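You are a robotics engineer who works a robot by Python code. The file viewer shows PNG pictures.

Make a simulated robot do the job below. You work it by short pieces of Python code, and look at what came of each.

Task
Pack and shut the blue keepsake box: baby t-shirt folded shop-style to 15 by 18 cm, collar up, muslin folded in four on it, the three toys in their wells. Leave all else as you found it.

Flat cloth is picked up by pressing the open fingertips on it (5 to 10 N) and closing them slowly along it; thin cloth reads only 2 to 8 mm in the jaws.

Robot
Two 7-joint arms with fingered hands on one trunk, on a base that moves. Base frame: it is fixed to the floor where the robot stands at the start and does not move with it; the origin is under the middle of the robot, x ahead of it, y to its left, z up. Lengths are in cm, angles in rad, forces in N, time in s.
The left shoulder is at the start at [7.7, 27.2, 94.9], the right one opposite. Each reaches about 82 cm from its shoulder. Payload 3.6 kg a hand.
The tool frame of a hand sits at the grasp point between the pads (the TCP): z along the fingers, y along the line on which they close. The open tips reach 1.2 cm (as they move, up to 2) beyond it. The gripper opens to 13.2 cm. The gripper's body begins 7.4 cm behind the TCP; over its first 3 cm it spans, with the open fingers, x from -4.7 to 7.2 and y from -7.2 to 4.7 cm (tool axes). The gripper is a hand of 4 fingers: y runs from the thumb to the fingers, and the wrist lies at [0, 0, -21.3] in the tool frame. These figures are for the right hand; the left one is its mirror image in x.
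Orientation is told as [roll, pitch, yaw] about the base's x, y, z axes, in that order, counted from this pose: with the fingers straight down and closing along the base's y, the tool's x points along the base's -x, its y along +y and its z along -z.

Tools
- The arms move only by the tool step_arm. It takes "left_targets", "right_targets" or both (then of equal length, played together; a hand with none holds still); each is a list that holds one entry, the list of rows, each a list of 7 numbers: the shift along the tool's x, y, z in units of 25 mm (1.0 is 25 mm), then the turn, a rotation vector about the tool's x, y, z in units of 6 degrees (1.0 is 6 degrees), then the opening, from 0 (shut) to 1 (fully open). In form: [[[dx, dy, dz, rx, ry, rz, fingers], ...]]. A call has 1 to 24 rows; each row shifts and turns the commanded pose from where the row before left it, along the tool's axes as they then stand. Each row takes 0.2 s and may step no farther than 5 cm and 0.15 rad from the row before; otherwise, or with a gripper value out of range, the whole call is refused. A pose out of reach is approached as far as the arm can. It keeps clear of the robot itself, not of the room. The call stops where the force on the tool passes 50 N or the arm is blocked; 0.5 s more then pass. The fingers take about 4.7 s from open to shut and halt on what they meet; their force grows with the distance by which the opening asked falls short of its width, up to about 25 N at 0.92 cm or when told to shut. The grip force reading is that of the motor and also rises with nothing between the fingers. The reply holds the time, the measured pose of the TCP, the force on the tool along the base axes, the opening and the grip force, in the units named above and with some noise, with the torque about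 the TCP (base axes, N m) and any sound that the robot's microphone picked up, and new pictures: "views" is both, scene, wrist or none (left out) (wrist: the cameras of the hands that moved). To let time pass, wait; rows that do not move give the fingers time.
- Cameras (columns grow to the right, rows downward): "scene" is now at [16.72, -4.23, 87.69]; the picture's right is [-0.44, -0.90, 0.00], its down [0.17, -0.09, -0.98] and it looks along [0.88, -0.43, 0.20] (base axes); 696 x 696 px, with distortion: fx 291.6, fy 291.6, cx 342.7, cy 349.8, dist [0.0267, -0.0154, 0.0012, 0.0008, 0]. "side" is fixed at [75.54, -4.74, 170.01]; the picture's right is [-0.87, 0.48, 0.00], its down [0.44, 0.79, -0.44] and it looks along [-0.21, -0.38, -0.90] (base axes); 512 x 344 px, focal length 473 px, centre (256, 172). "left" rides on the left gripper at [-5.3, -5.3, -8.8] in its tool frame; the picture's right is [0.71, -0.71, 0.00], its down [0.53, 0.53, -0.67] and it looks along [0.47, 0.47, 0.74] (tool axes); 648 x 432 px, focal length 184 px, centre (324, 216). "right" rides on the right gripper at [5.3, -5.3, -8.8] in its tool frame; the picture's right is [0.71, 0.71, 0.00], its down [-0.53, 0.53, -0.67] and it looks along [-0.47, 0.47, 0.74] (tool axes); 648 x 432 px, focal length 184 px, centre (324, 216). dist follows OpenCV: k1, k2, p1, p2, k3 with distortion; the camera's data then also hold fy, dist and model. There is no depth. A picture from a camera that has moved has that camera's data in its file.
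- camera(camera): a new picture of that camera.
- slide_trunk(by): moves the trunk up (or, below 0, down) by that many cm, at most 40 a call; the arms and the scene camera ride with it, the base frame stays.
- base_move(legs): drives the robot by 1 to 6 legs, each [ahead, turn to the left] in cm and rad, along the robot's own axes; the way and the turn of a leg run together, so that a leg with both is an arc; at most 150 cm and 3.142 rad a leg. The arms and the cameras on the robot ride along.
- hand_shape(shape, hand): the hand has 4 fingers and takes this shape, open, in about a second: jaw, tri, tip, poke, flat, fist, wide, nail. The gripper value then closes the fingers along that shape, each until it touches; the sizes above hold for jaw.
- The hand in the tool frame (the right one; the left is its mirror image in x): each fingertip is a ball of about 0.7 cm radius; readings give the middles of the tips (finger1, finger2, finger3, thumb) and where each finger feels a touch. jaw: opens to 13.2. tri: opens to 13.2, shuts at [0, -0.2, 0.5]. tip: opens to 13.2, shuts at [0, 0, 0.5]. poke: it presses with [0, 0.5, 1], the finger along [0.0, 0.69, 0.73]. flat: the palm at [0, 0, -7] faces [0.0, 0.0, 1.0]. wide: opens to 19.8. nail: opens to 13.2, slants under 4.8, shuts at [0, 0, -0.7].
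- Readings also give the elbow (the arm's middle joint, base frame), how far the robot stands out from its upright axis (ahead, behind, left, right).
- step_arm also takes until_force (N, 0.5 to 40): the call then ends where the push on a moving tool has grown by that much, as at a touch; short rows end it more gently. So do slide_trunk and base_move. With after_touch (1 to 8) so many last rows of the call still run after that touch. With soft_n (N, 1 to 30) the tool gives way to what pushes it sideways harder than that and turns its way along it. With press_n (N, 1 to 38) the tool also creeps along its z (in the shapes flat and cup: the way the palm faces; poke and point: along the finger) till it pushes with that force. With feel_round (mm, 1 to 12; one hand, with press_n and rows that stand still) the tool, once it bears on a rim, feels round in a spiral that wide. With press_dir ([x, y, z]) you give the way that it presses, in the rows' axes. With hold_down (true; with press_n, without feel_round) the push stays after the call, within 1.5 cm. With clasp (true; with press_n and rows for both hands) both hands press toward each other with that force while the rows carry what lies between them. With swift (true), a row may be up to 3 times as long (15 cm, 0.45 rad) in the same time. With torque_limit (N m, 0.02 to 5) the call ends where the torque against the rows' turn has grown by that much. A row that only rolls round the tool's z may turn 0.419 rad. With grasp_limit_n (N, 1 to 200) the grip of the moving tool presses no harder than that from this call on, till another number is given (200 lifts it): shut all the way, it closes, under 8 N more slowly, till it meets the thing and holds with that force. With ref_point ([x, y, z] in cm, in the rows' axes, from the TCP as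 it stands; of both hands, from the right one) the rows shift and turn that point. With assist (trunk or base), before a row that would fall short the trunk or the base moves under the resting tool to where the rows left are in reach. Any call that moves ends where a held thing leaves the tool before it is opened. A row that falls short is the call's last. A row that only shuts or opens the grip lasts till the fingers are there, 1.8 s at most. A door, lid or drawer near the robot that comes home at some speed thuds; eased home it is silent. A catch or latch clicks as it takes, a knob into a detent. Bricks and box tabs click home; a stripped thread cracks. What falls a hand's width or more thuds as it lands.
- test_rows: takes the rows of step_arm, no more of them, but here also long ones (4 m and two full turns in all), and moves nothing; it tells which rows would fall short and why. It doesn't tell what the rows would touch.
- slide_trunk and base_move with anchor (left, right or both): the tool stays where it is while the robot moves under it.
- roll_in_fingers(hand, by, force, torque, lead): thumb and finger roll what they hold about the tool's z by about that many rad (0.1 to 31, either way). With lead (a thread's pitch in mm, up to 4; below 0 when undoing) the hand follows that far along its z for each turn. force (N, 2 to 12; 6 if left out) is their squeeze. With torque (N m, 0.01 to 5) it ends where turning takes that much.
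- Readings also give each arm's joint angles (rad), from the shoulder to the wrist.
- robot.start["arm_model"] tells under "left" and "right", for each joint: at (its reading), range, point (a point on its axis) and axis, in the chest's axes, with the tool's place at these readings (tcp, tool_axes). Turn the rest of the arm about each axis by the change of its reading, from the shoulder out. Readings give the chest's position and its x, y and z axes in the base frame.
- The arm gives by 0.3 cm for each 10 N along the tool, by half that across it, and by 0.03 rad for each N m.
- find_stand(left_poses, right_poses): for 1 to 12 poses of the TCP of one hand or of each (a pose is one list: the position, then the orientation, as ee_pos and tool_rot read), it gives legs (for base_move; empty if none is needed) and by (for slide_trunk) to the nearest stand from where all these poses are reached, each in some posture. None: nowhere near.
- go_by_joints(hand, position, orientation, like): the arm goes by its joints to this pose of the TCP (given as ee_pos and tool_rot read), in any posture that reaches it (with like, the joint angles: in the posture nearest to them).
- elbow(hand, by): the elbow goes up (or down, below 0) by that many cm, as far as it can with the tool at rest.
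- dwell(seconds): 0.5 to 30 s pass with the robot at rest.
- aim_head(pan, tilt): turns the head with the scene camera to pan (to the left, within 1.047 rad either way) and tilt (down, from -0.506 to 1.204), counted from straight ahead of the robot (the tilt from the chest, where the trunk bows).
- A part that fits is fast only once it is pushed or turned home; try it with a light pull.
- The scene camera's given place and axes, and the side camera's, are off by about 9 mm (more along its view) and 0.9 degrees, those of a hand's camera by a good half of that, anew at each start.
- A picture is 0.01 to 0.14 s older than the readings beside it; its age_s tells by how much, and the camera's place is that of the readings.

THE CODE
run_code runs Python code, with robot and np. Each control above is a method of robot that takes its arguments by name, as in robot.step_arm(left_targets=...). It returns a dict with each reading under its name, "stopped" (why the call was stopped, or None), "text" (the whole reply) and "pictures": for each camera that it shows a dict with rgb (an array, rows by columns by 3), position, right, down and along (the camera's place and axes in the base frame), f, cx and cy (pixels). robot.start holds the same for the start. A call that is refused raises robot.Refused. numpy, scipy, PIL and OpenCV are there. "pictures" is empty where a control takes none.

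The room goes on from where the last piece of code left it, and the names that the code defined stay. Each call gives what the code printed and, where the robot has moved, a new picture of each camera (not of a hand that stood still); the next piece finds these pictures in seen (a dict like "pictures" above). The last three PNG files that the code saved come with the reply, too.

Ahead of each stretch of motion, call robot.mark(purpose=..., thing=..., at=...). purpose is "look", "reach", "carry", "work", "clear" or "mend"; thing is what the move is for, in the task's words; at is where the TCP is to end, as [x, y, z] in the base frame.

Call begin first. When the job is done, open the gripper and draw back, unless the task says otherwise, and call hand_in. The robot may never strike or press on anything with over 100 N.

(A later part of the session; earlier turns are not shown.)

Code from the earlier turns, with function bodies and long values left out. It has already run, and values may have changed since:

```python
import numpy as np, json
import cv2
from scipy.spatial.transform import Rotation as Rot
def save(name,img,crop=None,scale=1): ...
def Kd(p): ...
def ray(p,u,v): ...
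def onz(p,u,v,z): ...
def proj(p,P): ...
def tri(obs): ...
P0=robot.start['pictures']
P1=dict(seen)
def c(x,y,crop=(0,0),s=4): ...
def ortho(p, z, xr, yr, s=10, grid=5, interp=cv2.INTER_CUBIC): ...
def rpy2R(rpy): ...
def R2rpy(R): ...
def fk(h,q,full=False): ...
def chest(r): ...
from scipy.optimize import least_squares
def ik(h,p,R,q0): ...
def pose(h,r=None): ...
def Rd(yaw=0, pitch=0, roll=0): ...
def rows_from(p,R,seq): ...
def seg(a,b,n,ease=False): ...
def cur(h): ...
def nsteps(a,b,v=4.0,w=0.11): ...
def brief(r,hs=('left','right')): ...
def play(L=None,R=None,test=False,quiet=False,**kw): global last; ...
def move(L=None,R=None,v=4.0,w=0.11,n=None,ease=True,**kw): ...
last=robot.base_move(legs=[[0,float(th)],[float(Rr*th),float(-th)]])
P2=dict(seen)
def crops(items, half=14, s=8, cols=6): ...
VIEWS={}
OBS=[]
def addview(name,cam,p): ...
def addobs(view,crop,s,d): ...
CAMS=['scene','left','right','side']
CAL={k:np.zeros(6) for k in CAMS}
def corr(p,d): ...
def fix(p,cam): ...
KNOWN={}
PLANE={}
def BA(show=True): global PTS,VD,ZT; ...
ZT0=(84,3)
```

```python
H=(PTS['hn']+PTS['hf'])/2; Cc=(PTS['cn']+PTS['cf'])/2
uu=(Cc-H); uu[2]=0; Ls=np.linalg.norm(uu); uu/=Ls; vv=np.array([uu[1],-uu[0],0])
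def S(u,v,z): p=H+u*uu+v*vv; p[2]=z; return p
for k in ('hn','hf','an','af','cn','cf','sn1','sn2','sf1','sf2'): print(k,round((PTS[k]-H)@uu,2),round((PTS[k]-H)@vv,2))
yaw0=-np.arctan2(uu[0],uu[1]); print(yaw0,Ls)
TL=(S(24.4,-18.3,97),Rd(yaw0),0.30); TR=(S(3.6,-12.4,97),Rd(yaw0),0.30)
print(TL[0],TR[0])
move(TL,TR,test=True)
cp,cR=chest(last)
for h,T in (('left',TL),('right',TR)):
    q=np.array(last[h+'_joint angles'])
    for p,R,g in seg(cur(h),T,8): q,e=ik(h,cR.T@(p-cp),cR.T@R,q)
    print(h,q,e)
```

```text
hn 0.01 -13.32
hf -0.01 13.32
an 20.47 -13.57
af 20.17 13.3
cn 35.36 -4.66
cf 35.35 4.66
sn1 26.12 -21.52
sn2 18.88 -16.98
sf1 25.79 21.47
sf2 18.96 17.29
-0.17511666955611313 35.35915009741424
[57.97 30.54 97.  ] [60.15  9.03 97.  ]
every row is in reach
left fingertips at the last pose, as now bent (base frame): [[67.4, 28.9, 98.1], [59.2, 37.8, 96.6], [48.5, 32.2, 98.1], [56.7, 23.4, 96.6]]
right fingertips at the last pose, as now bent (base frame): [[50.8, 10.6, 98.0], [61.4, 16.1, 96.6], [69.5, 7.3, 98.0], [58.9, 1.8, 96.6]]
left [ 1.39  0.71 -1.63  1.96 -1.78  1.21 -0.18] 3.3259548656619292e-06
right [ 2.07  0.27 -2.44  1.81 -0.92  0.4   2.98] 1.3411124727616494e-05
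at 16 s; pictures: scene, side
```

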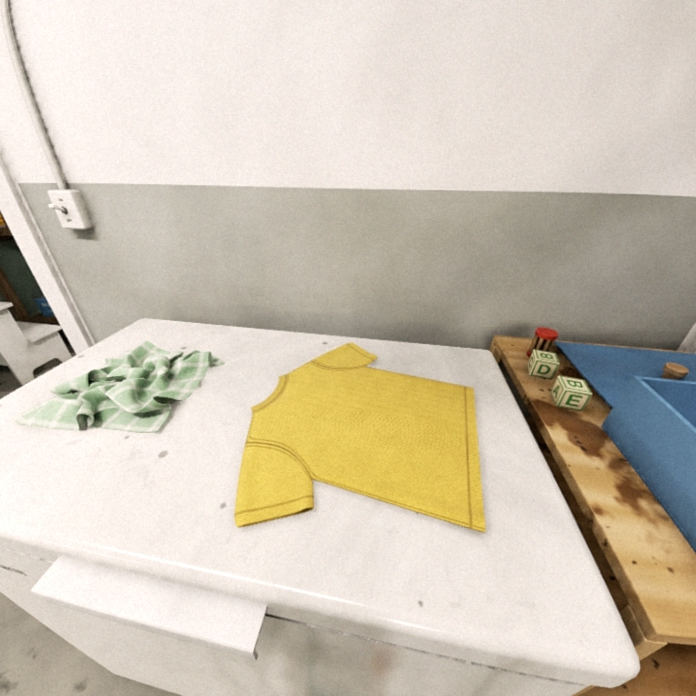

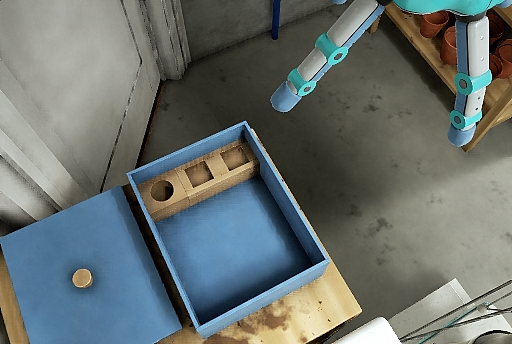

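```python
TL=(S(24.4,-18.3,94),Rd(yaw0),0.30); TR=(S(3.6,-12.4,94),Rd(yaw0+np.pi),0.30)
t=move(TL,TR,n=23,ease=False,test=True)
if 'every row is in reach' in t['text']:
    robot.mark(purpose="reach", thing="baby t-shirt, near sleeve and hem corner", at=TL[0].tolist())
    move(TL,TR,n=23,ease=False)
    print(last['left_fingertips'],last['right_fingertips'])
```

```text
every row is in reach
left fingertips at the last pose, as now bent (base frame): [[67.4, 28.9, 95.1], [59.3, 37.8, 93.6], [48.5, 32.3, 95.1], [56.7, 23.4, 93.6]]
right fingertips at the last pose, as now bent (base frame): [[69.5, 7.4, 95.0], [58.9, 1.9, 93.6], [50.8, 10.6, 95.0], [61.4, 16.2, 93.6]]
t 21.7 stopped None base [21.76, 18.71, -0.003] chest [21.91, 18.69, 129.8]
  left [58.06, 30.58, 94.18] [0.0, 0.004, -0.173] F [0.0, 0.2, 0.2] w 3.9 gf 0.0 q [1.422, 0.67, -1.754, 1.922, -1.789, 1.1, -0.155]
  right [60.25, 9.0, 94.1] [0.003, -0.002, 2.965] F [-0.1, -0.4, -0.5] w 3.92 gf 0.0 q [1.487, 0.572, -1.794, 1.787, -1.695, 1.052, 0.134]
  > left joints allow a turn about the tool's z of: [2.793, -3.665]
  > right joints allow a turn about the tool's z of: [2.967, -3.142]
[[-9.56, 0.04, -0.88], [0.02, 2.61, 0.61], [9.68, 0.01, -1.01], [-0.01, -2.61, 0.5]] [[9.0, 0.02, -0.46], [0.01, 2.54, 0.61], [-9.25, 0.01, -0.56], [0.04, -2.73, 0.5]]
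at 22 s; pictures: scene, right, left, side
```

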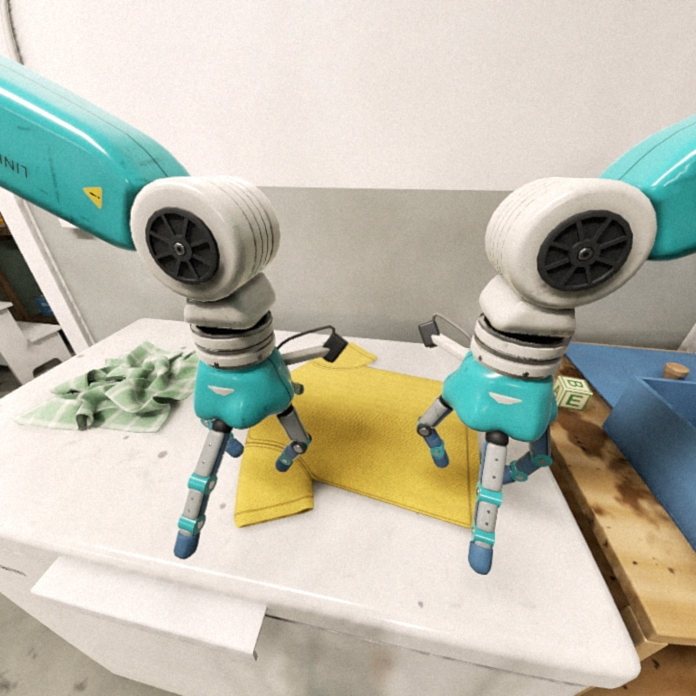

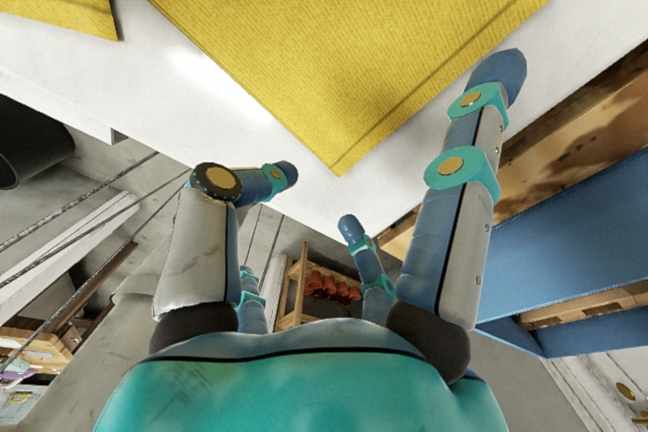

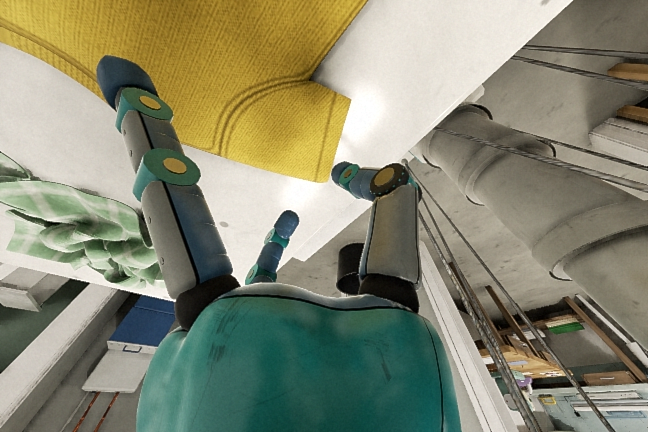

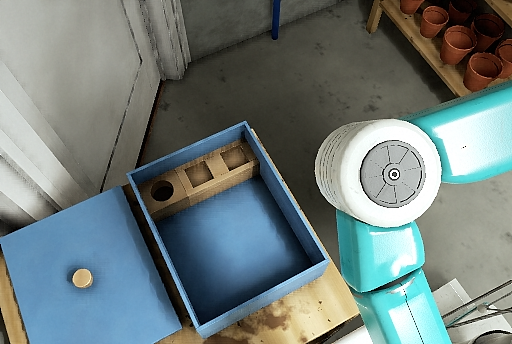

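```python
P3=dict(seen); r3=last
def tips(h,r=None):
    r=r or last; p,R=pose(h,r); return np.array([p+R@np.array(t) for t in r[h+'_fingertips']])
def overlay(p,pts,rad=None,crop=None,s=3,lines=()):
    x0,y0,x1,y1=crop or (0,0,p['rgb'].shape[1],p['rgb'].shape[0])
    im=cv2.resize(np.ascontiguousarray(p['rgb'][y0:y1,x0:x1]),None,fx=s,fy=s,interpolation=cv2.INTER_CUBIC)
    def px(X):
        u,v=proj(p,X)[0]; return (int(round((u-x0+.5)*s-.5)),int(round((v-y0+.5)*s-.5)))
    for X in pts:
        d=(np.array(X)-p['position'])@p['along']
        if d<0.5: continue
        cv2.circle(im,px(X),2,(255,0,0),-1)
        if rad: cv2.circle(im,px(X),int(rad*p['f']/d*s),(255,0,0),1)
    for Ln in lines:
        for a,b in zip(Ln[:-1],Ln[1:]):
            q=[px(np.array(a)+(np.array(b)-np.array(a))*t) for t in np.linspace(0,1,9)]
            for m,n in zip(q[:-1],q[1:]): cv2.line(im,m,n,(255,0,255),1,cv2.LINE_AA)
    return im
sh=[PTS[k] for k in ('hn','an','sn1','sn2')]
save('a',overlay(fix(P3['scene'],'scene'),list(tips('left'))+list(tips('right')),0.7,(150,380,580,600),3))
save('b',overlay(fix(P3['left'],'left'),list(tips('left'))+sh,0.7,(80,30,440,260),4))
save('c',overlay(fix(P3['right'],'right'),list(tips('right'))+sh,0.7,(90,20,540,260),3))
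```

```text
at 22 s; pictures: a.png, b.png, c.png
```

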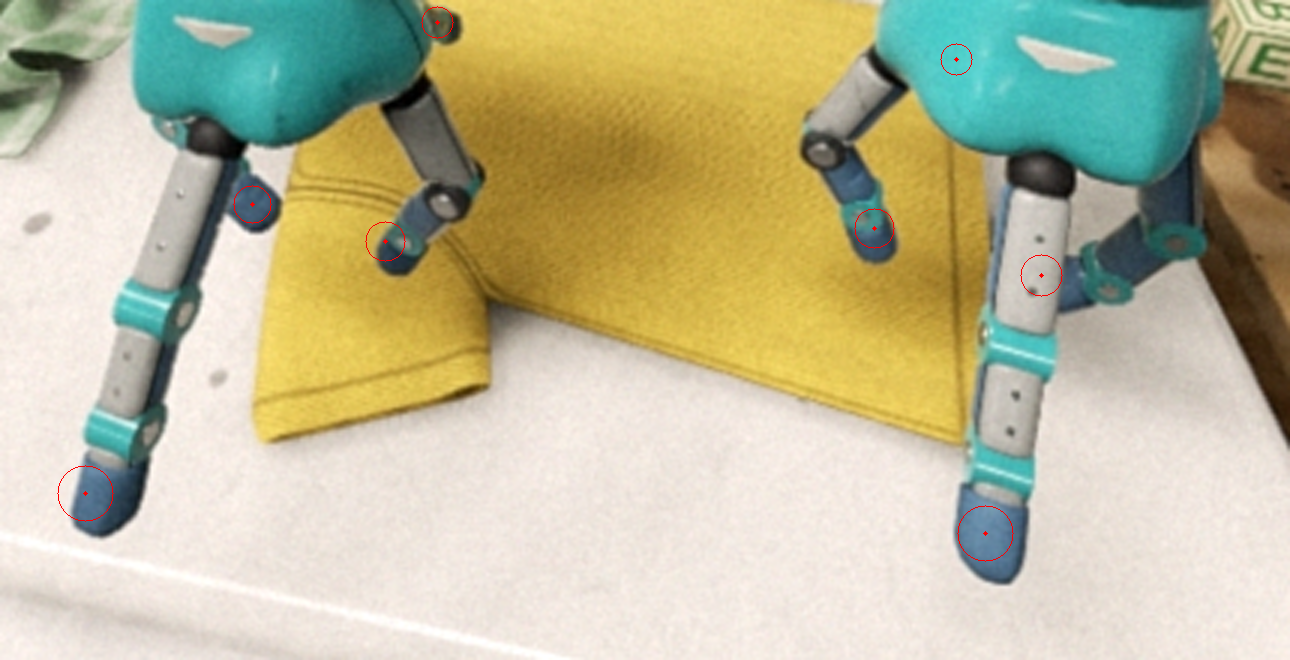

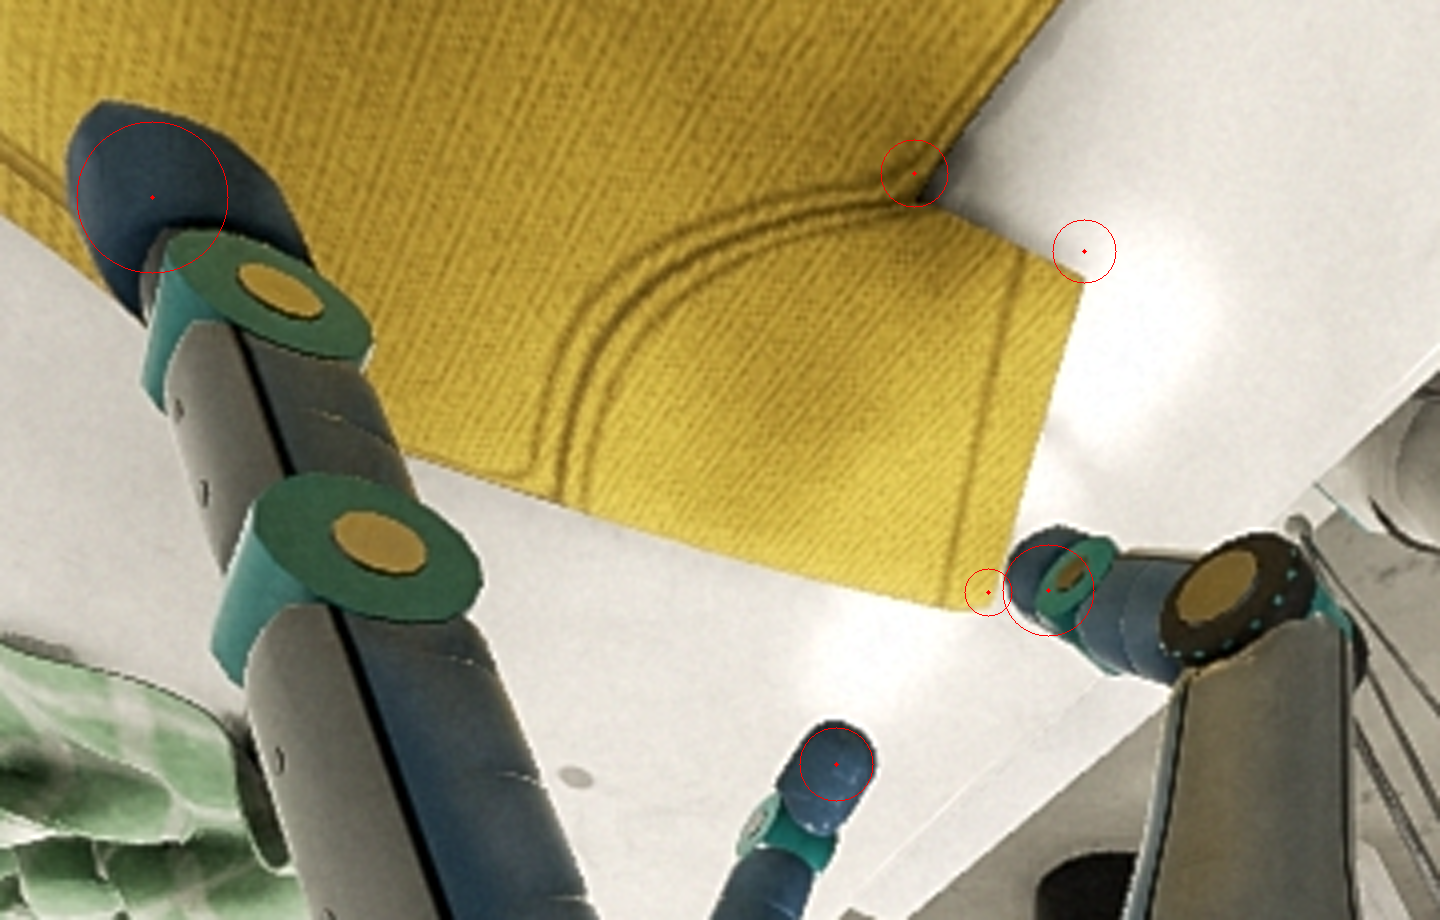

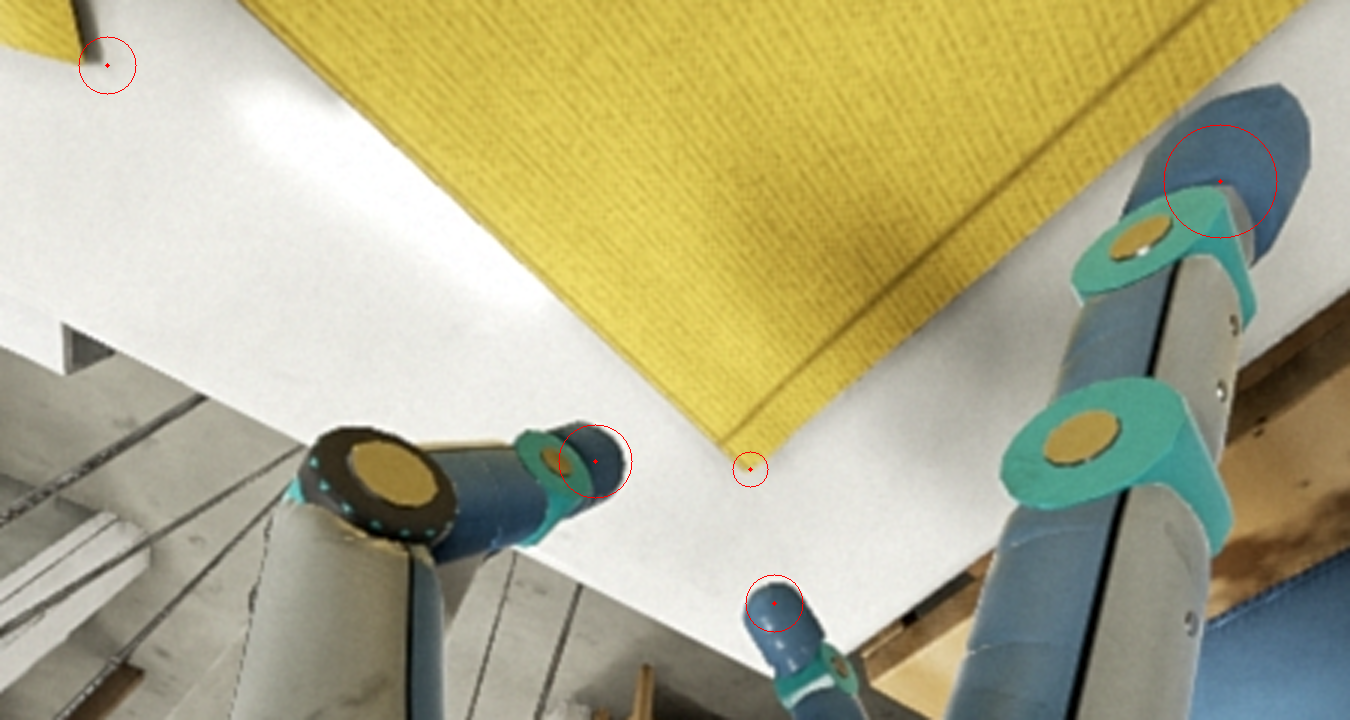

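```python
for cam in P3: addview(cam+'3',cam,P3[cam])
tl,tr=tips('left',r3),tips('right',r3)
KNOWN.update(l3f2=(tl[1],.2),l3th=(tl[3],.2),l3f3=(tl[2],.25),r3th=(tr[3],.2),r3f3=(tr[2],.25),r3f2=(tr[1],.2))
addobs('scene3',(150,380),3,dict(l3f2=(256,208),l3th=(398,254),l3f3=(102,507),r3th=(875,243),r3f3=(997,553),sn1=(264,443),sn2=(490,385),an=(487,297),stM=(37,223),stN=(218,378)))
addobs('left3',(80,30),4,dict(an=(918,205),sn2=(1085,278),sn1=(985,612),stM=(576,777),l3f2=(838,759),l3th=(1052,573)))
addobs('right3',(90,20),3,dict(hn=(749,471),sn2=(85,65),r3f2=(772,610),r3th=(590,457)))
BA()
H=(PTS['hn']+PTS['hf'])/2; Cc=(PTS['cn']+PTS['cf'])/2
uu=(Cc-H); uu[2]=0; Ls=np.linalg.norm(uu); uu/=Ls; vv=np.array([uu[1],-uu[0],0])
for k in ('hn','hf','an','af','cn','cf','sn1','sn2','sf1','sf2'): print(k,round((PTS[k]-H)@uu,2),round((PTS[k]-H)@vv,2))
yaw0=-np.arctan2(uu[0],uu[1]); print(yaw0,Ls,H)
```

```text
left1 0.69 [('cn', [-1.8, -0.0])] [ 0.1   0.06 -0.05] [-0.12 -0.11  0.08]
left2 0.37 [] [ 0.08  0.1  -0.01] [-0.13  0.13  0.06]
left3 0.41 [] [-0.02 -0.03 -0.13] [ 0.09  0.08 -0.22]
right1 0.32 [] [ 0.03  0.13 -0.14] [-0.09  0.02 -0.13]
right2 0.23 [] [0.12 0.09 0.16] [-0.09  0.08  0.02]
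right3 0.14 [] [-0.04 -0.1  -0.01] [ 0.11 -0.17  0.01]
scene0 0.14 [] [-0.06  0.   -0.01] [-0.01  0.03  0.02]
scene1 0.3 [] [ 0.03 -0.04  0.01] [ 0.05 -0.02  0.04]
scene2 0.22 [] [ 0.05 -0.01 -0.03] [ 0.01 -0.02 -0.06]
scene3 0.32 [] [0.   0.04 0.05] [-0.05  0.02 -0.01]
side1 0.29 [] [-0.  0.  0.] [-0.  0. -0.]
scene [ 0.82 -0.06  0.1 ] [-0.08  0.49 -0.36]
left [ 0.66  0.44 -0.91] [-0.55  0.31 -0.19]
right [0.35 0.39 0.01] [-0.23 -0.18 -0.29]
side [-0.03  0.06  0.03] [-0.4   0.48 -0.31]
ZT 85.00917834911726
af [88.33 21.1  85.31]
an [61.93 26.09 85.35]
bfl [ 78.41 -16.66  94.74]
bfr [ 77.72 -46.42  94.62]
bnl [ 54.99 -16.11  94.68]
bnr [ 54.21 -45.93  94.73]
cf [82.49 37.54 85.13]
cn [73.32 39.17 85.2 ]
hf [84.83  1.26 85.18]
hn [58.7   5.86 85.26]
l3f2 [58.62 33.26 93.65]
l3f3 [48.56 32.12 95.17]
l3th [57.72 27.84 93.43]
lfl [104.37 -20.49  85.83]
r3f2 [59.67  6.46 93.62]
r3f3 [51.   10.53 94.64]
r3th [60.66 11.8  93.39]
sf1 [97.36 25.2  85.43]
sf2 [92.05 19.2  85.35]
shfl [107.75  -8.89  84.57]
shnl [51.99 -7.29 84.64]
sn1 [55.11 33.   85.26]
sn2 [58.3  25.08 85.39]
stF [96.8  31.39 85.01]
stM [62.9  47.6  85.01]
stN [57.28 35.85 85.01]
hn -0.01 -13.27
hf 0.01 13.27
an 20.47 -13.6
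af 20.15 13.27
cn 35.34 -4.66
cf 35.33 4.66
sn1 26.09 -21.52
sn2 18.85 -17.0
sf1 25.76 21.44
sf2 18.93 17.26
-0.17467227910830596 35.334566526049876 [71.77  3.56 85.22]
at 22 s; pictures: none, as the robot has not moved
```

```python
TL=(S(24.4,-18.2,87.4),Rd(yaw0),0.30); TR=(S(3.6,-12.3,87.4),Rd(yaw0+np.pi),0.30)
robot.mark(purpose="reach", thing="baby t-shirt, near sleeve and hem corner", at=TL[0].tolist())
move(TL,TR,n=4)
def still(h,n,g=None,g0=None):
    p,R,gg=cur(h); g=gg if g is None else g
    return [(p,R,gg+(g-gg)*(k+1)/n) for k in range(n)]
play(still('left',4),still('right',4),press_n=6)
print(last['text'])
```

```text
t 23.0 stopped None base [21.76, 18.71, -0.003] chest [21.9, 18.67, 129.8]
  left [58.01, 30.75, 87.33] [0.002, -0.003, -0.175] F [-0.2, 0.1, 0.0] w 3.9 gf 0.1 q [1.299, 0.588, -1.813, 1.787, -1.913, 1.026, -0.164]
  right [60.21, 9.21, 87.38] [-0.007, 0.0, 2.967] F [0.0, -0.1, 0.0] w 3.92 gf 0.0 q [1.363, 0.485, -1.847, 1.648, -1.796, 0.974, 0.119]
  > left joints allow a turn about the tool's z of: [2.967, -4.014]
  > right joints allow a turn about the tool's z of: [3.665, -3.142]
t 24.2 stopped None base [21.76, 18.71, -0.003] chest [21.9, 18.68, 129.8]
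  left [58.03, 30.8, 86.47] [0.002, -0.002, -0.173] F [-0.2, -0.1, 0.2] w 3.92 gf 0.0 q [1.283, 0.579, -1.819, 1.765, -1.923, 1.018, -0.169]
  right [60.3, 9.24, 86.5] [-0.005, 0.002, 2.967] F [0.3, -0.2, -0.1] w 3.92 gf 0.0 q [1.347, 0.473, -1.852, 1.623, -1.805, 0.965, 0.112]
  > left_mean force: [-0.14, 0.01, -0.04]
  > right_mean force: [0.16, -0.18, -0.18]
  > left joints allow a turn about the tool's z of: [2.967, -4.014]
  > right joints allow a turn about the tool's z of: [3.665, -3.142]
t: 24.2
left_ee_pos: [58.03, 30.8, 86.47]
left_tool_rot: [0.002, -0.002, -0.173]
left_wrist_force: [-0.2, -0.1, 0.2]
left_mean force: [-0.14, 0.01, -0.04]
left_moment: [0.0, -0.03, 0.01]
left_width: 3.92
left_finger_force: 0.0
left_shape: tip
left_fingertips: [[-9.56, 0.04, -0.88], [0.02, 2.61, 0.61], [9.68, 0.01, -1.01], [-0.01, -2.61, 0.5]]
left_joint angles: [1.283, 0.579, -1.819, 1.765, -1.923, 1.018, -0.169]
left_elbow: [55.2, 54.69, 124.0]
right_ee_pos: [60.3, 9.24, 86.5]
right_tool_rot: [-0.005, 0.002, 2.967]
right_wrist_force: [0.3, -0.2, -0.1]
right_mean force: [0.16, -0.18, -0.18]
right_moment: [0.04, 0.04, 0.01]
right_width: 3.92
right_finger_force: 0.0
right_shape: tip
right_fingertips: [[9.0, 0.02, -0.46], [0.01, 2.54, 0.61], [-9.25, 0.01, -0.56], [0.04, -2.73, 0.5]]
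right_joint angles: [1.347, 0.473, -1.852, 1.623, -1.805, 0.965, 0.112]
right_elbow: [55.79, -14.11, 124.81]
left joints allow a turn about the tool's z of: [2.967, -4.014]
right joints allow a turn about the tool's z of: [3.665, -3.142]
trunk travel left (down, up): [-57.5, 10.0]
robot x, y, heading: [21.76, 18.71, -0.003]
stands out: [49.0, 25.0, 43.0, 40.0]
chest position: [21.9, 18.68, 129.8]
chest axes: [[1.0, -0.0051, -0.0034], [0.0051, 1.0, 0.0], [0.0034, 0.0, 1.0]]
head pan, tilt: [0.152, 0.55]
at 24 s; pictures: scene, right, left, side
```

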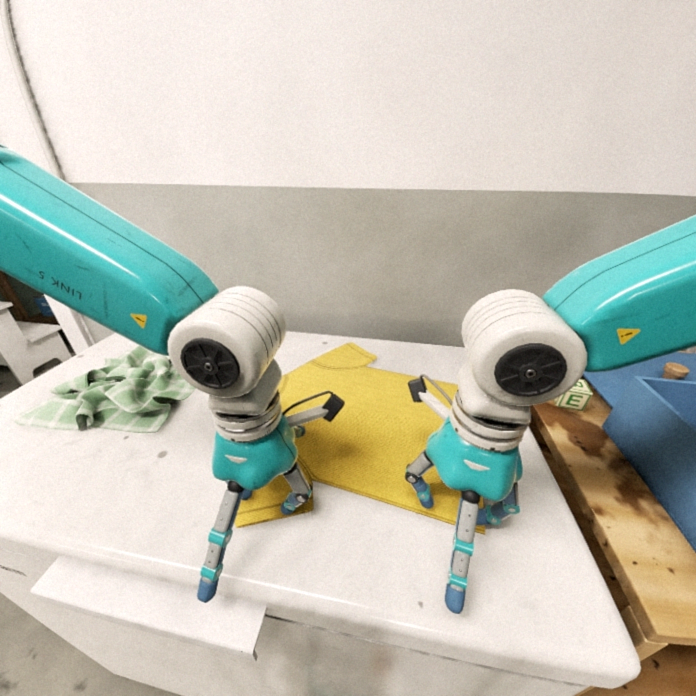

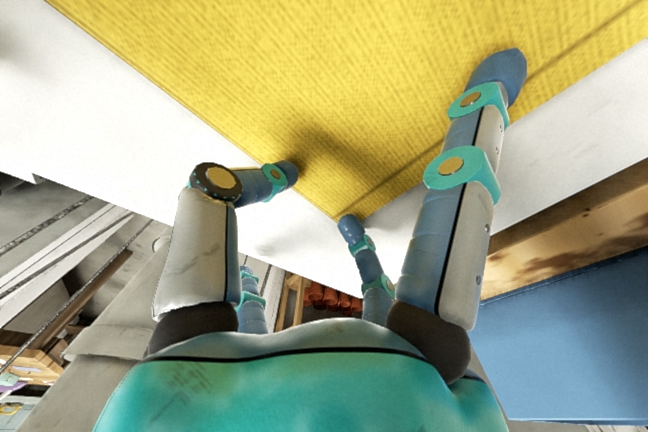

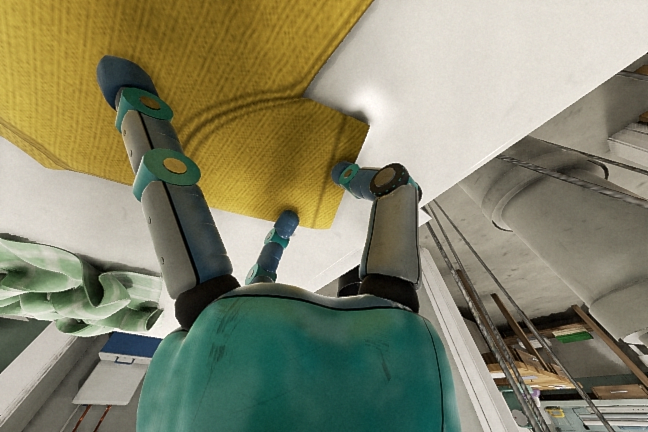

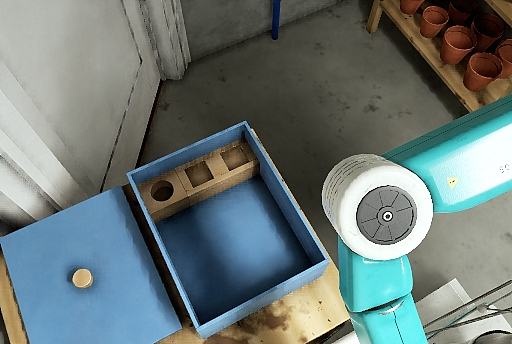

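```python
play(still('left',7),still('right',7),press_n=6)
print(last['left_fingertips'],last['right_fingertips'])
```

```text
t 26.2 stopped None base [21.76, 18.71, -0.003] chest [21.83, 18.69, 129.82]
  left [58.06, 30.73, 86.3] [-0.002, -0.005, -0.173] F [-0.9, 0.2, 6.2] w 3.86 gf 0.0 q [1.278, 0.576, -1.819, 1.759, -1.925, 1.012, -0.173]
  right [60.22, 9.3, 86.1] [-0.005, 0.004, 2.967] F [0.4, -0.5, 6.0] w 4.02 gf 0.0 q [1.339, 0.464, -1.855, 1.609, -1.812, 0.963, 0.112]
  > left_mean force: [-0.25, 0.22, 5.11]
  > right_mean force: [0.34, -0.76, 4.57]
  > left joints allow a turn about the tool's z of: [2.967, -4.014]
  > right joints allow a turn about the tool's z of: [3.665, -3.142]
[[-9.56, 0.04, -0.88], [0.02, 2.61, 0.61], [9.68, 0.01, -1.01], [-0.01, -2.61, 0.5]] [[9.0, 0.02, -0.46], [0.01, 2.54, 0.61], [-9.25, 0.01, -0.56], [0.03, -2.54, 0.54]]
at 26 s; pictures: scene, right, side
```

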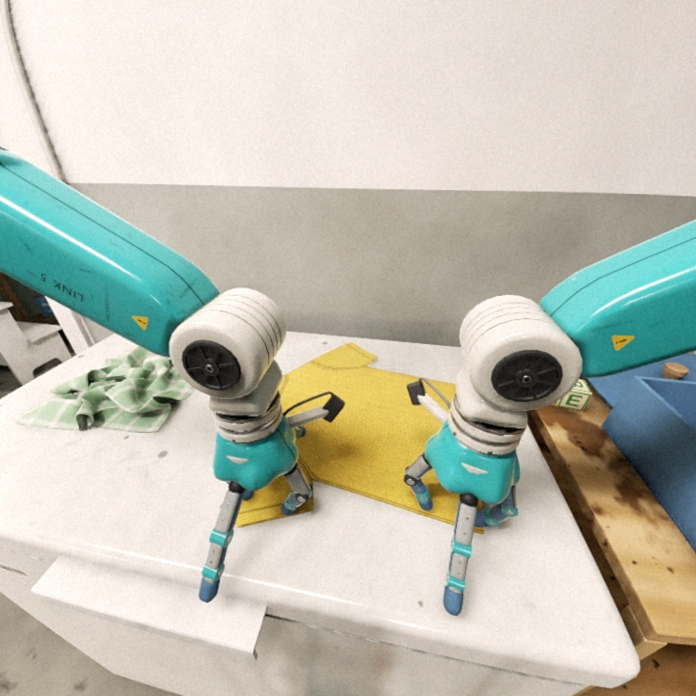

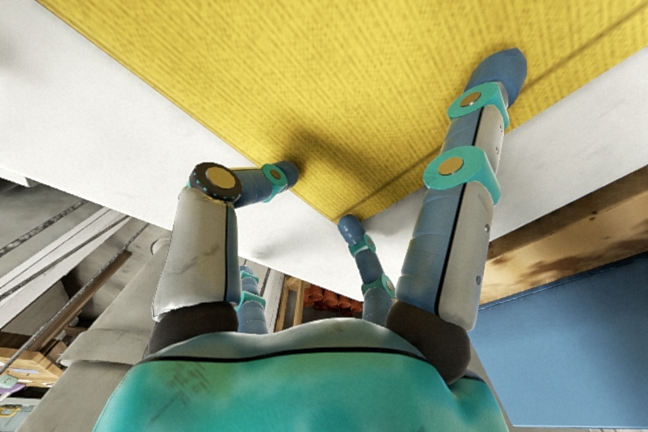

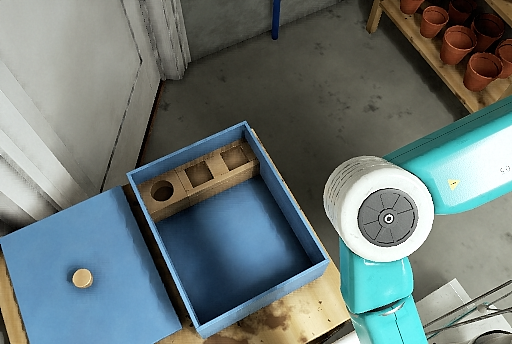

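```python
robot.mark(purpose="work", thing="baby t-shirt, pinch near sleeve and hem corner", at=pose('left')[0].tolist())
def pinch_seq(h,shift=np.zeros(3),n=10,hold=3,g1=0.0):
    p,R,g=cur(h)
    s=[(p+np.array(shift)*(k+1)/n,R,g+(g1-g)*(k+1)/n) for k in range(n)]
    return s+[s[-1]]*hold
play(pinch_seq('left'),pinch_seq('right',1.7*uu),press_n=6,grasp_limit_n=15)
print(last['left_fingertips'],last['right_fingertips'])
```

```text
t 29.3 stopped None base [21.76, 18.71, -0.003] chest [21.85, 18.67, 129.82]
  left [58.09, 30.65, 86.03] [0.0, -0.007, -0.173] F [0.4, -0.2, 5.6] w 1.08 gf 14.9 q [1.274, 0.571, -1.82, 1.751, -1.932, 1.012, -0.171]
  right [60.56, 10.94, 85.83] [-0.007, 0.004, 2.967] F [0.1, -1.7, 5.8] w 1.1 gf 15.0 q [1.335, 0.415, -1.841, 1.559, -1.798, 0.972, 0.105]
  > left_mean force: [0.49, -0.2, 5.74]
  > right_mean force: [0.11, -1.68, 5.67]
  > left joints allow a turn about the tool's z of: [2.967, -4.014]
  > right joints allow a turn about the tool's z of: [3.665, -3.142]
[[-7.71, -0.04, 0.44], [0.03, 0.72, 0.31], [7.63, 0.02, 0.4], [-0.02, -0.61, 0.28]] [[7.99, -0.01, 0.3], [0.06, 0.68, 0.22], [-7.5, 0.08, 0.42], [0.07, -0.64, 0.16]]
at 29 s; pictures: scene, right, left, side
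```

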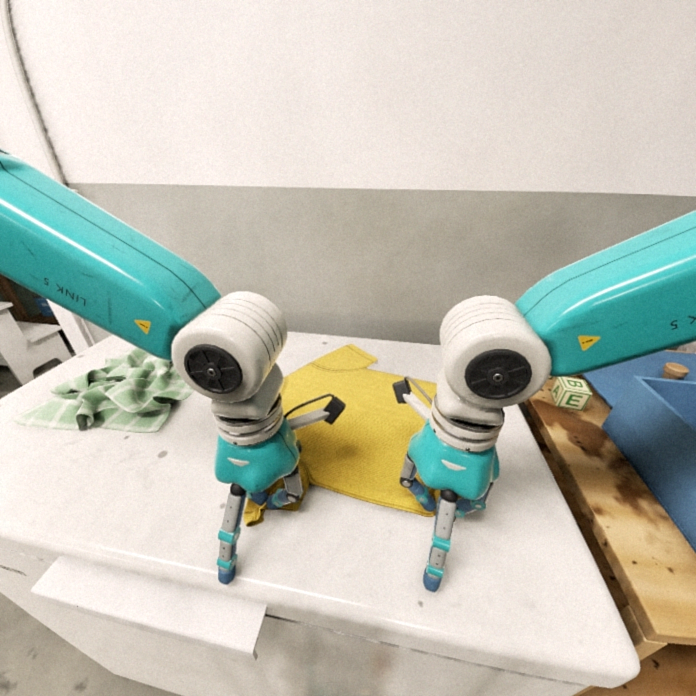

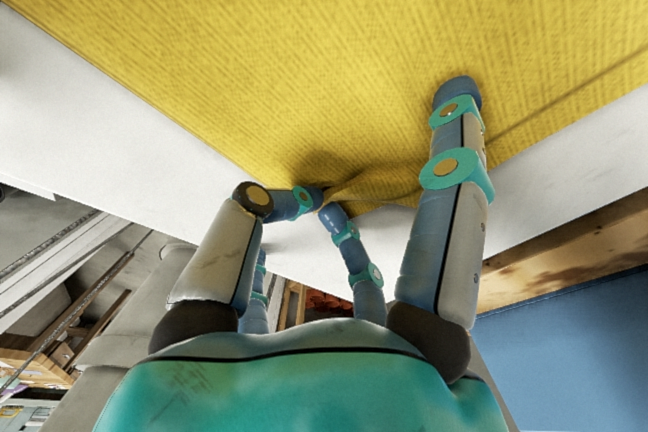

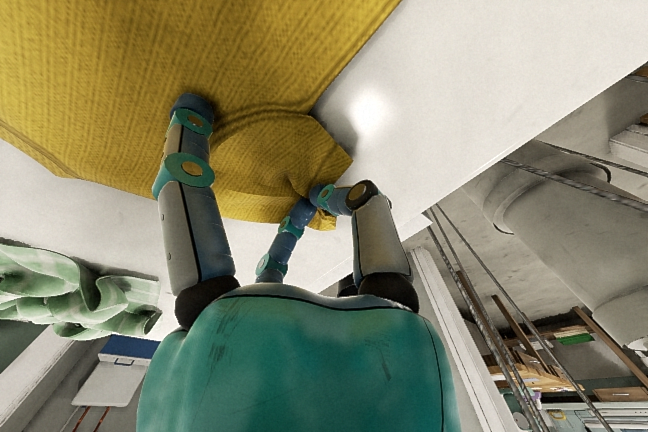

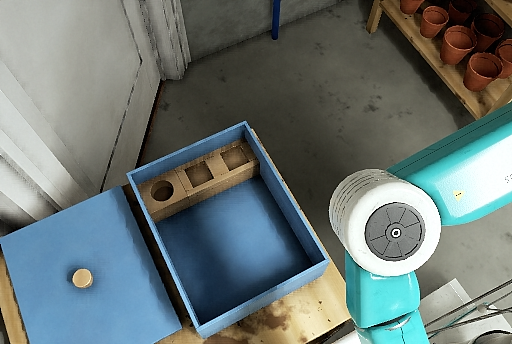

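```python
print(last['text'])
P4=dict(seen); r4=last
save('a',P4['left'],(220,100,400,270),6)
save('b',P4['right'],(240,120,440,270),6)
save('c',P4['scene'],(200,440,520,600),4)
```

```text
t: 29.3
left_ee_pos: [58.09, 30.65, 86.03]
left_tool_rot: [0.0, -0.007, -0.173]
left_wrist_force: [0.4, -0.2, 5.6]
left_mean force: [0.49, -0.2, 5.74]
left_moment: [-0.04, -0.05, 0.0]
left_width: 1.08
left_finger_force: 14.9
left_shape: tip
left_fingertips: [[-7.71, -0.04, 0.44], [0.03, 0.72, 0.31], [7.63, 0.02, 0.4], [-0.02, -0.61, 0.28]]
left_joint angles: [1.274, 0.571, -1.82, 1.751, -1.932, 1.012, -0.171]
left_elbow: [55.12, 54.59, 123.59]
right_ee_pos: [60.56, 10.94, 85.83]
right_tool_rot: [-0.007, 0.004, 2.967]
right_wrist_force: [0.1, -1.7, 5.8]
right_mean force: [0.11, -1.68, 5.67]
right_moment: [0.07, -0.08, 0.0]
right_width: 1.1
right_finger_force: 15.0
right_shape: tip
right_fingertips: [[7.99, -0.01, 0.3], [0.06, 0.68, 0.22], [-7.5, 0.08, 0.42], [0.07, -0.64, 0.16]]
right_joint angles: [1.335, 0.415, -1.841, 1.559, -1.798, 0.972, 0.105]
right_elbow: [55.8, -12.48, 123.9]
left joints allow a turn about the tool's z of: [2.967, -4.014]
right joints allow a turn about the tool's z of: [3.665, -3.142]
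trunk travel left (down, up): [-57.5, 10.0]
robot x, y, heading: [21.76, 18.71, -0.003]
stands out: [48.0, 25.0, 43.0, 38.0]
chest position: [21.85, 18.67, 129.82]
chest axes: [[1.0, -0.0052, -0.0028], [0.0052, 1.0, 0.0002], [0.0028, -0.0002, 1.0]]
head pan, tilt: [0.152, 0.55]
at 29 s; pictures: a.png, b.png, c.png
```

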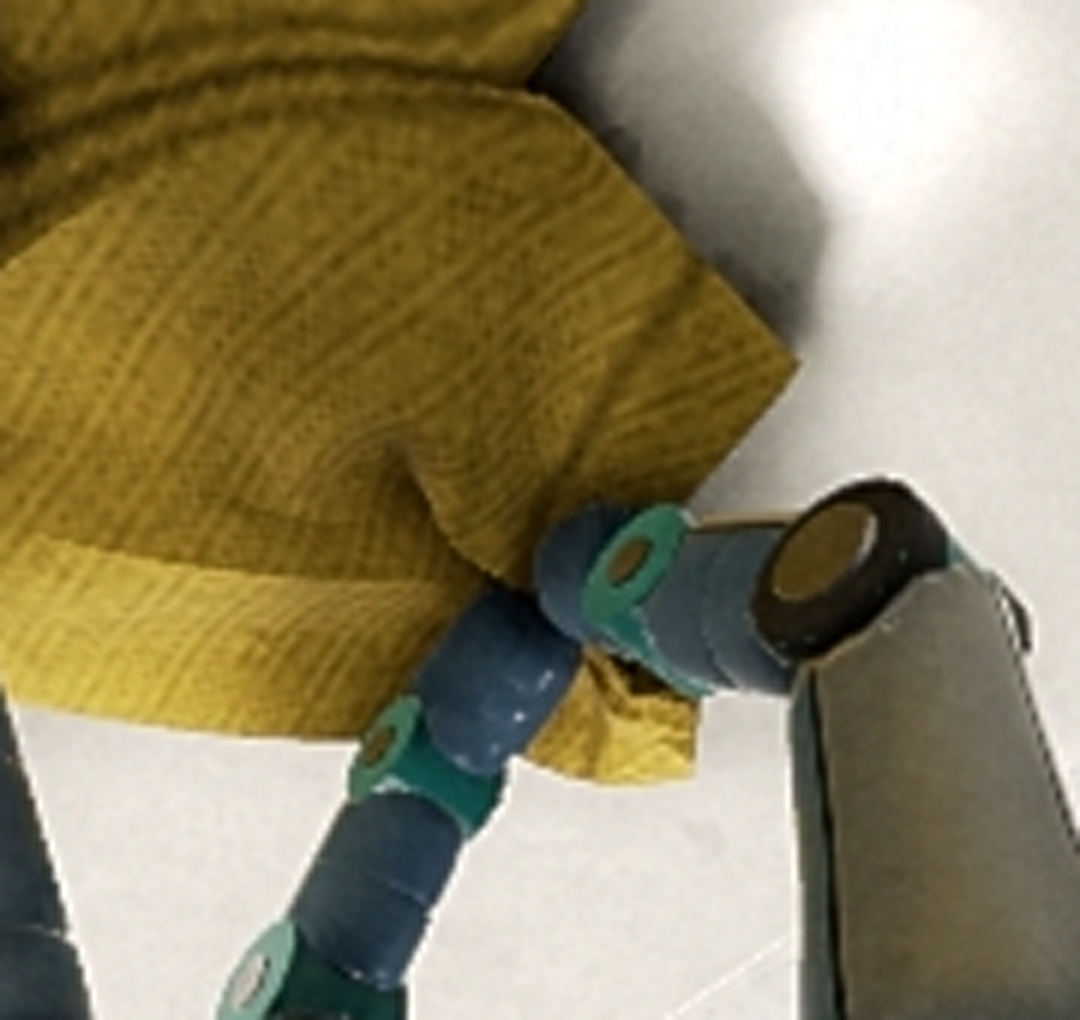

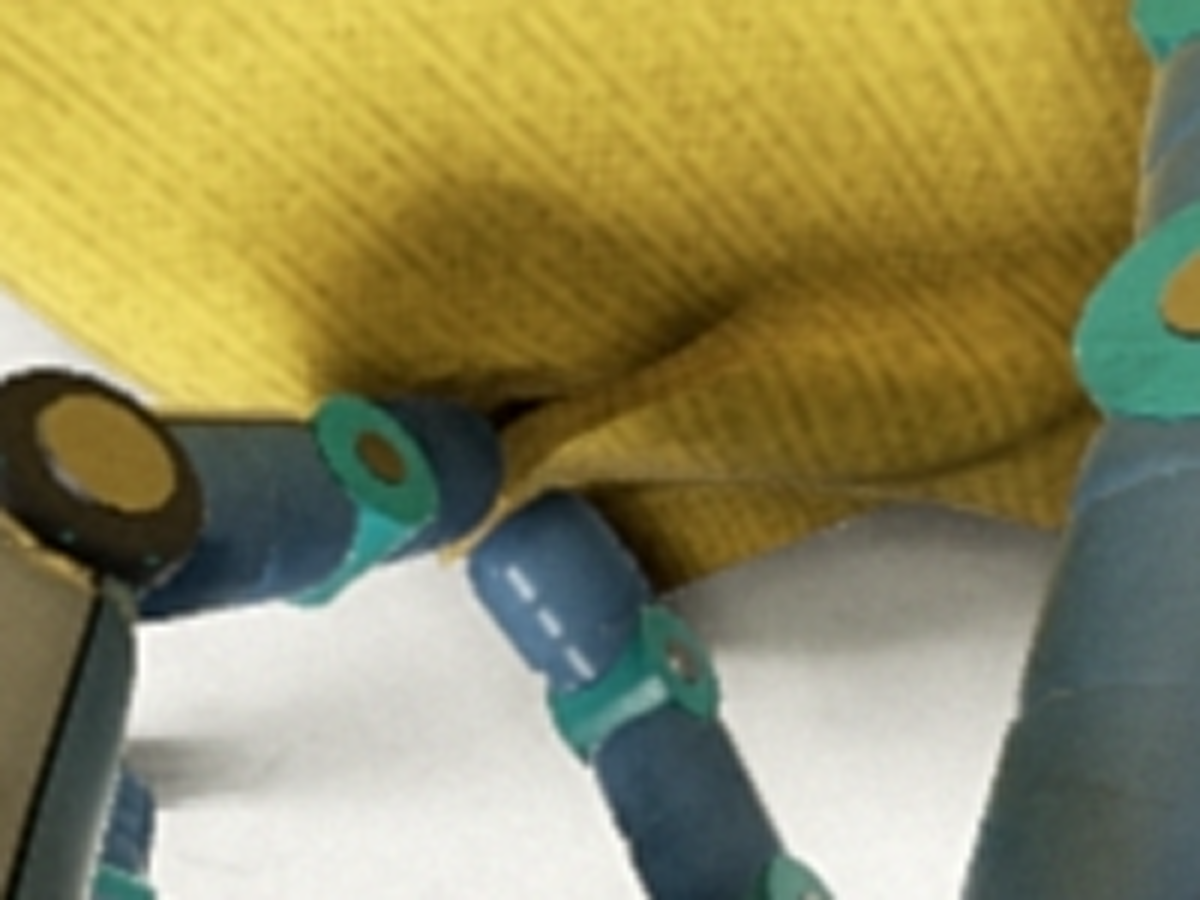

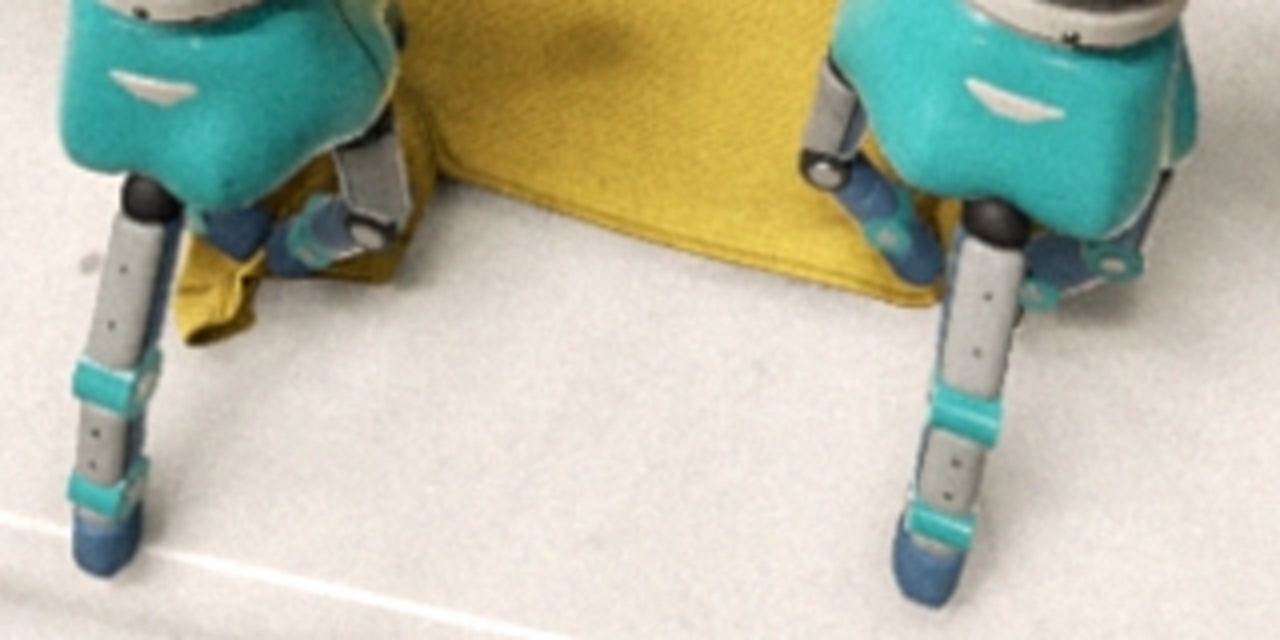

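```python
Hn=np.array([61.5,5.0,85.]);un=np.array([0,1.,0]);vn=np.array([1.,0,0])
def Sn(u,v,z): p=Hn+u*un+v*vn; p[2]=z; return p
pL,RL=pose('left');pR,RR=pose('right')
gl=np.array([(pL-H)@uu,(pL-H)@vv]);gr=np.array([(pR-H)@uu,(pR-H)@vv]);print(gl,gr)
eL=Sn(gl[0],gl[1]+0.3,89);eR=Sn(gr[0],gr[1]+0.3,88.5)
def arc(h,e,y0,y1,n,g=0):
    p,R=pose(h);s=[]
    for k in range(1,n+1):
        t=k/n; a=0.5-0.5*np.cos(np.pi*t); b=np.sin(np.pi/2*min(1,2.2*t))
        q=p+(e-p)*a; q[2]=p[2]+(e[2]-p[2])*b
        s.append((q,Rd(y0+(y1-y0)*a),g))
    return s
sL=arc('left',eL,yaw0,0,14);sR=arc('right',eR,yaw0+np.pi,np.pi,14)
t=play(sL,sR,test=True)
if 'every row is in reach' in t['text']:
    robot.mark(purpose="work", thing="baby t-shirt, draw it within reach", at=eL.tolist())
    play(sL,sR)
```

```text
[ 24.3  -18.18] [  5.32 -12.32]
every row is in reach
left fingertips at the last pose, as now bent (base frame): [[51.3, 29.5, 88.3], [43.6, 30.2, 88.5], [36.0, 29.5, 88.3], [43.6, 28.9, 88.5]]
right fingertips at the last pose, as now bent (base frame): [[57.1, 10.3, 87.9], [49.4, 9.6, 88.0], [41.9, 10.3, 87.8], [49.4, 10.9, 88.0]]
t 34.0 stopped None base [21.76, 18.71, -0.003] chest [21.89, 18.68, 129.86]
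  left [43.63, 29.48, 88.76] [0.002, 0.002, -0.009] F [0.1, 0.0, -0.2] w 1.04 gf 14.8 q [1.196, 0.527, -1.84, 2.203, -2.215, 1.255, 0.49]
  right [49.47, 10.28, 88.27] [0.003, 0.001, -3.14] F [0.2, -0.3, -0.5] w 1.08 gf 15.1 q [1.363, 0.45, -1.897, 1.986, -2.025, 1.061, 0.375]
  > left joints allow a turn about the tool's z of: [2.967, -3.316]
  > right joints allow a turn about the tool's z of: [3.491, -3.142]
at 34 s; pictures: scene, right, left, side
```

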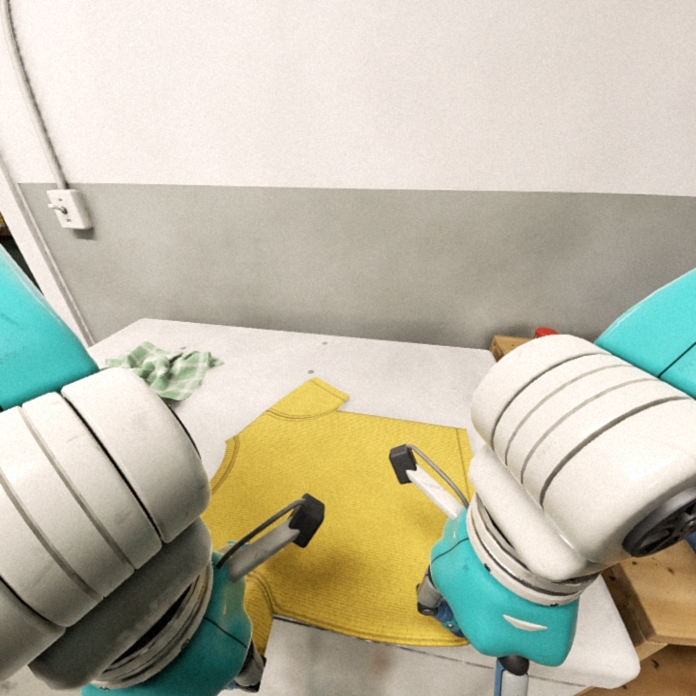

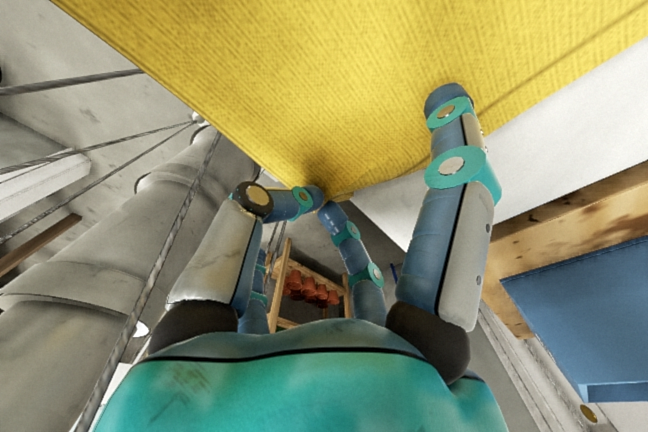

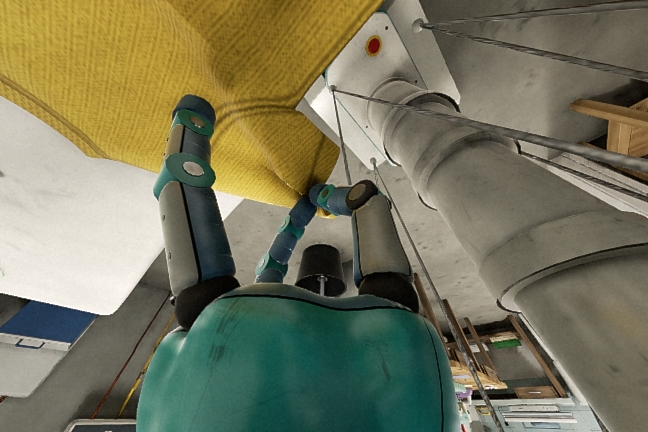

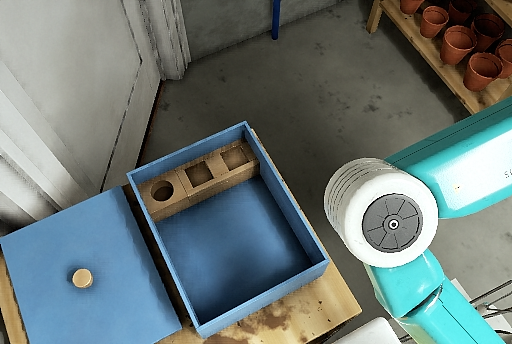

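```python
P5=dict(seen)
save('a',ortho(fix(P5['scene'],'scene'),85.3,(42,92),(-8,52),20))
save('b',ortho(fix(P5['left'],'left'),85.3,(42,92),(-8,52),14))
save('c',ortho(fix(P5['right'],'right'),85.3,(42,92),(-8,52),14))
```

```text
at 34 s; pictures: a.png, b.png, c.png
```

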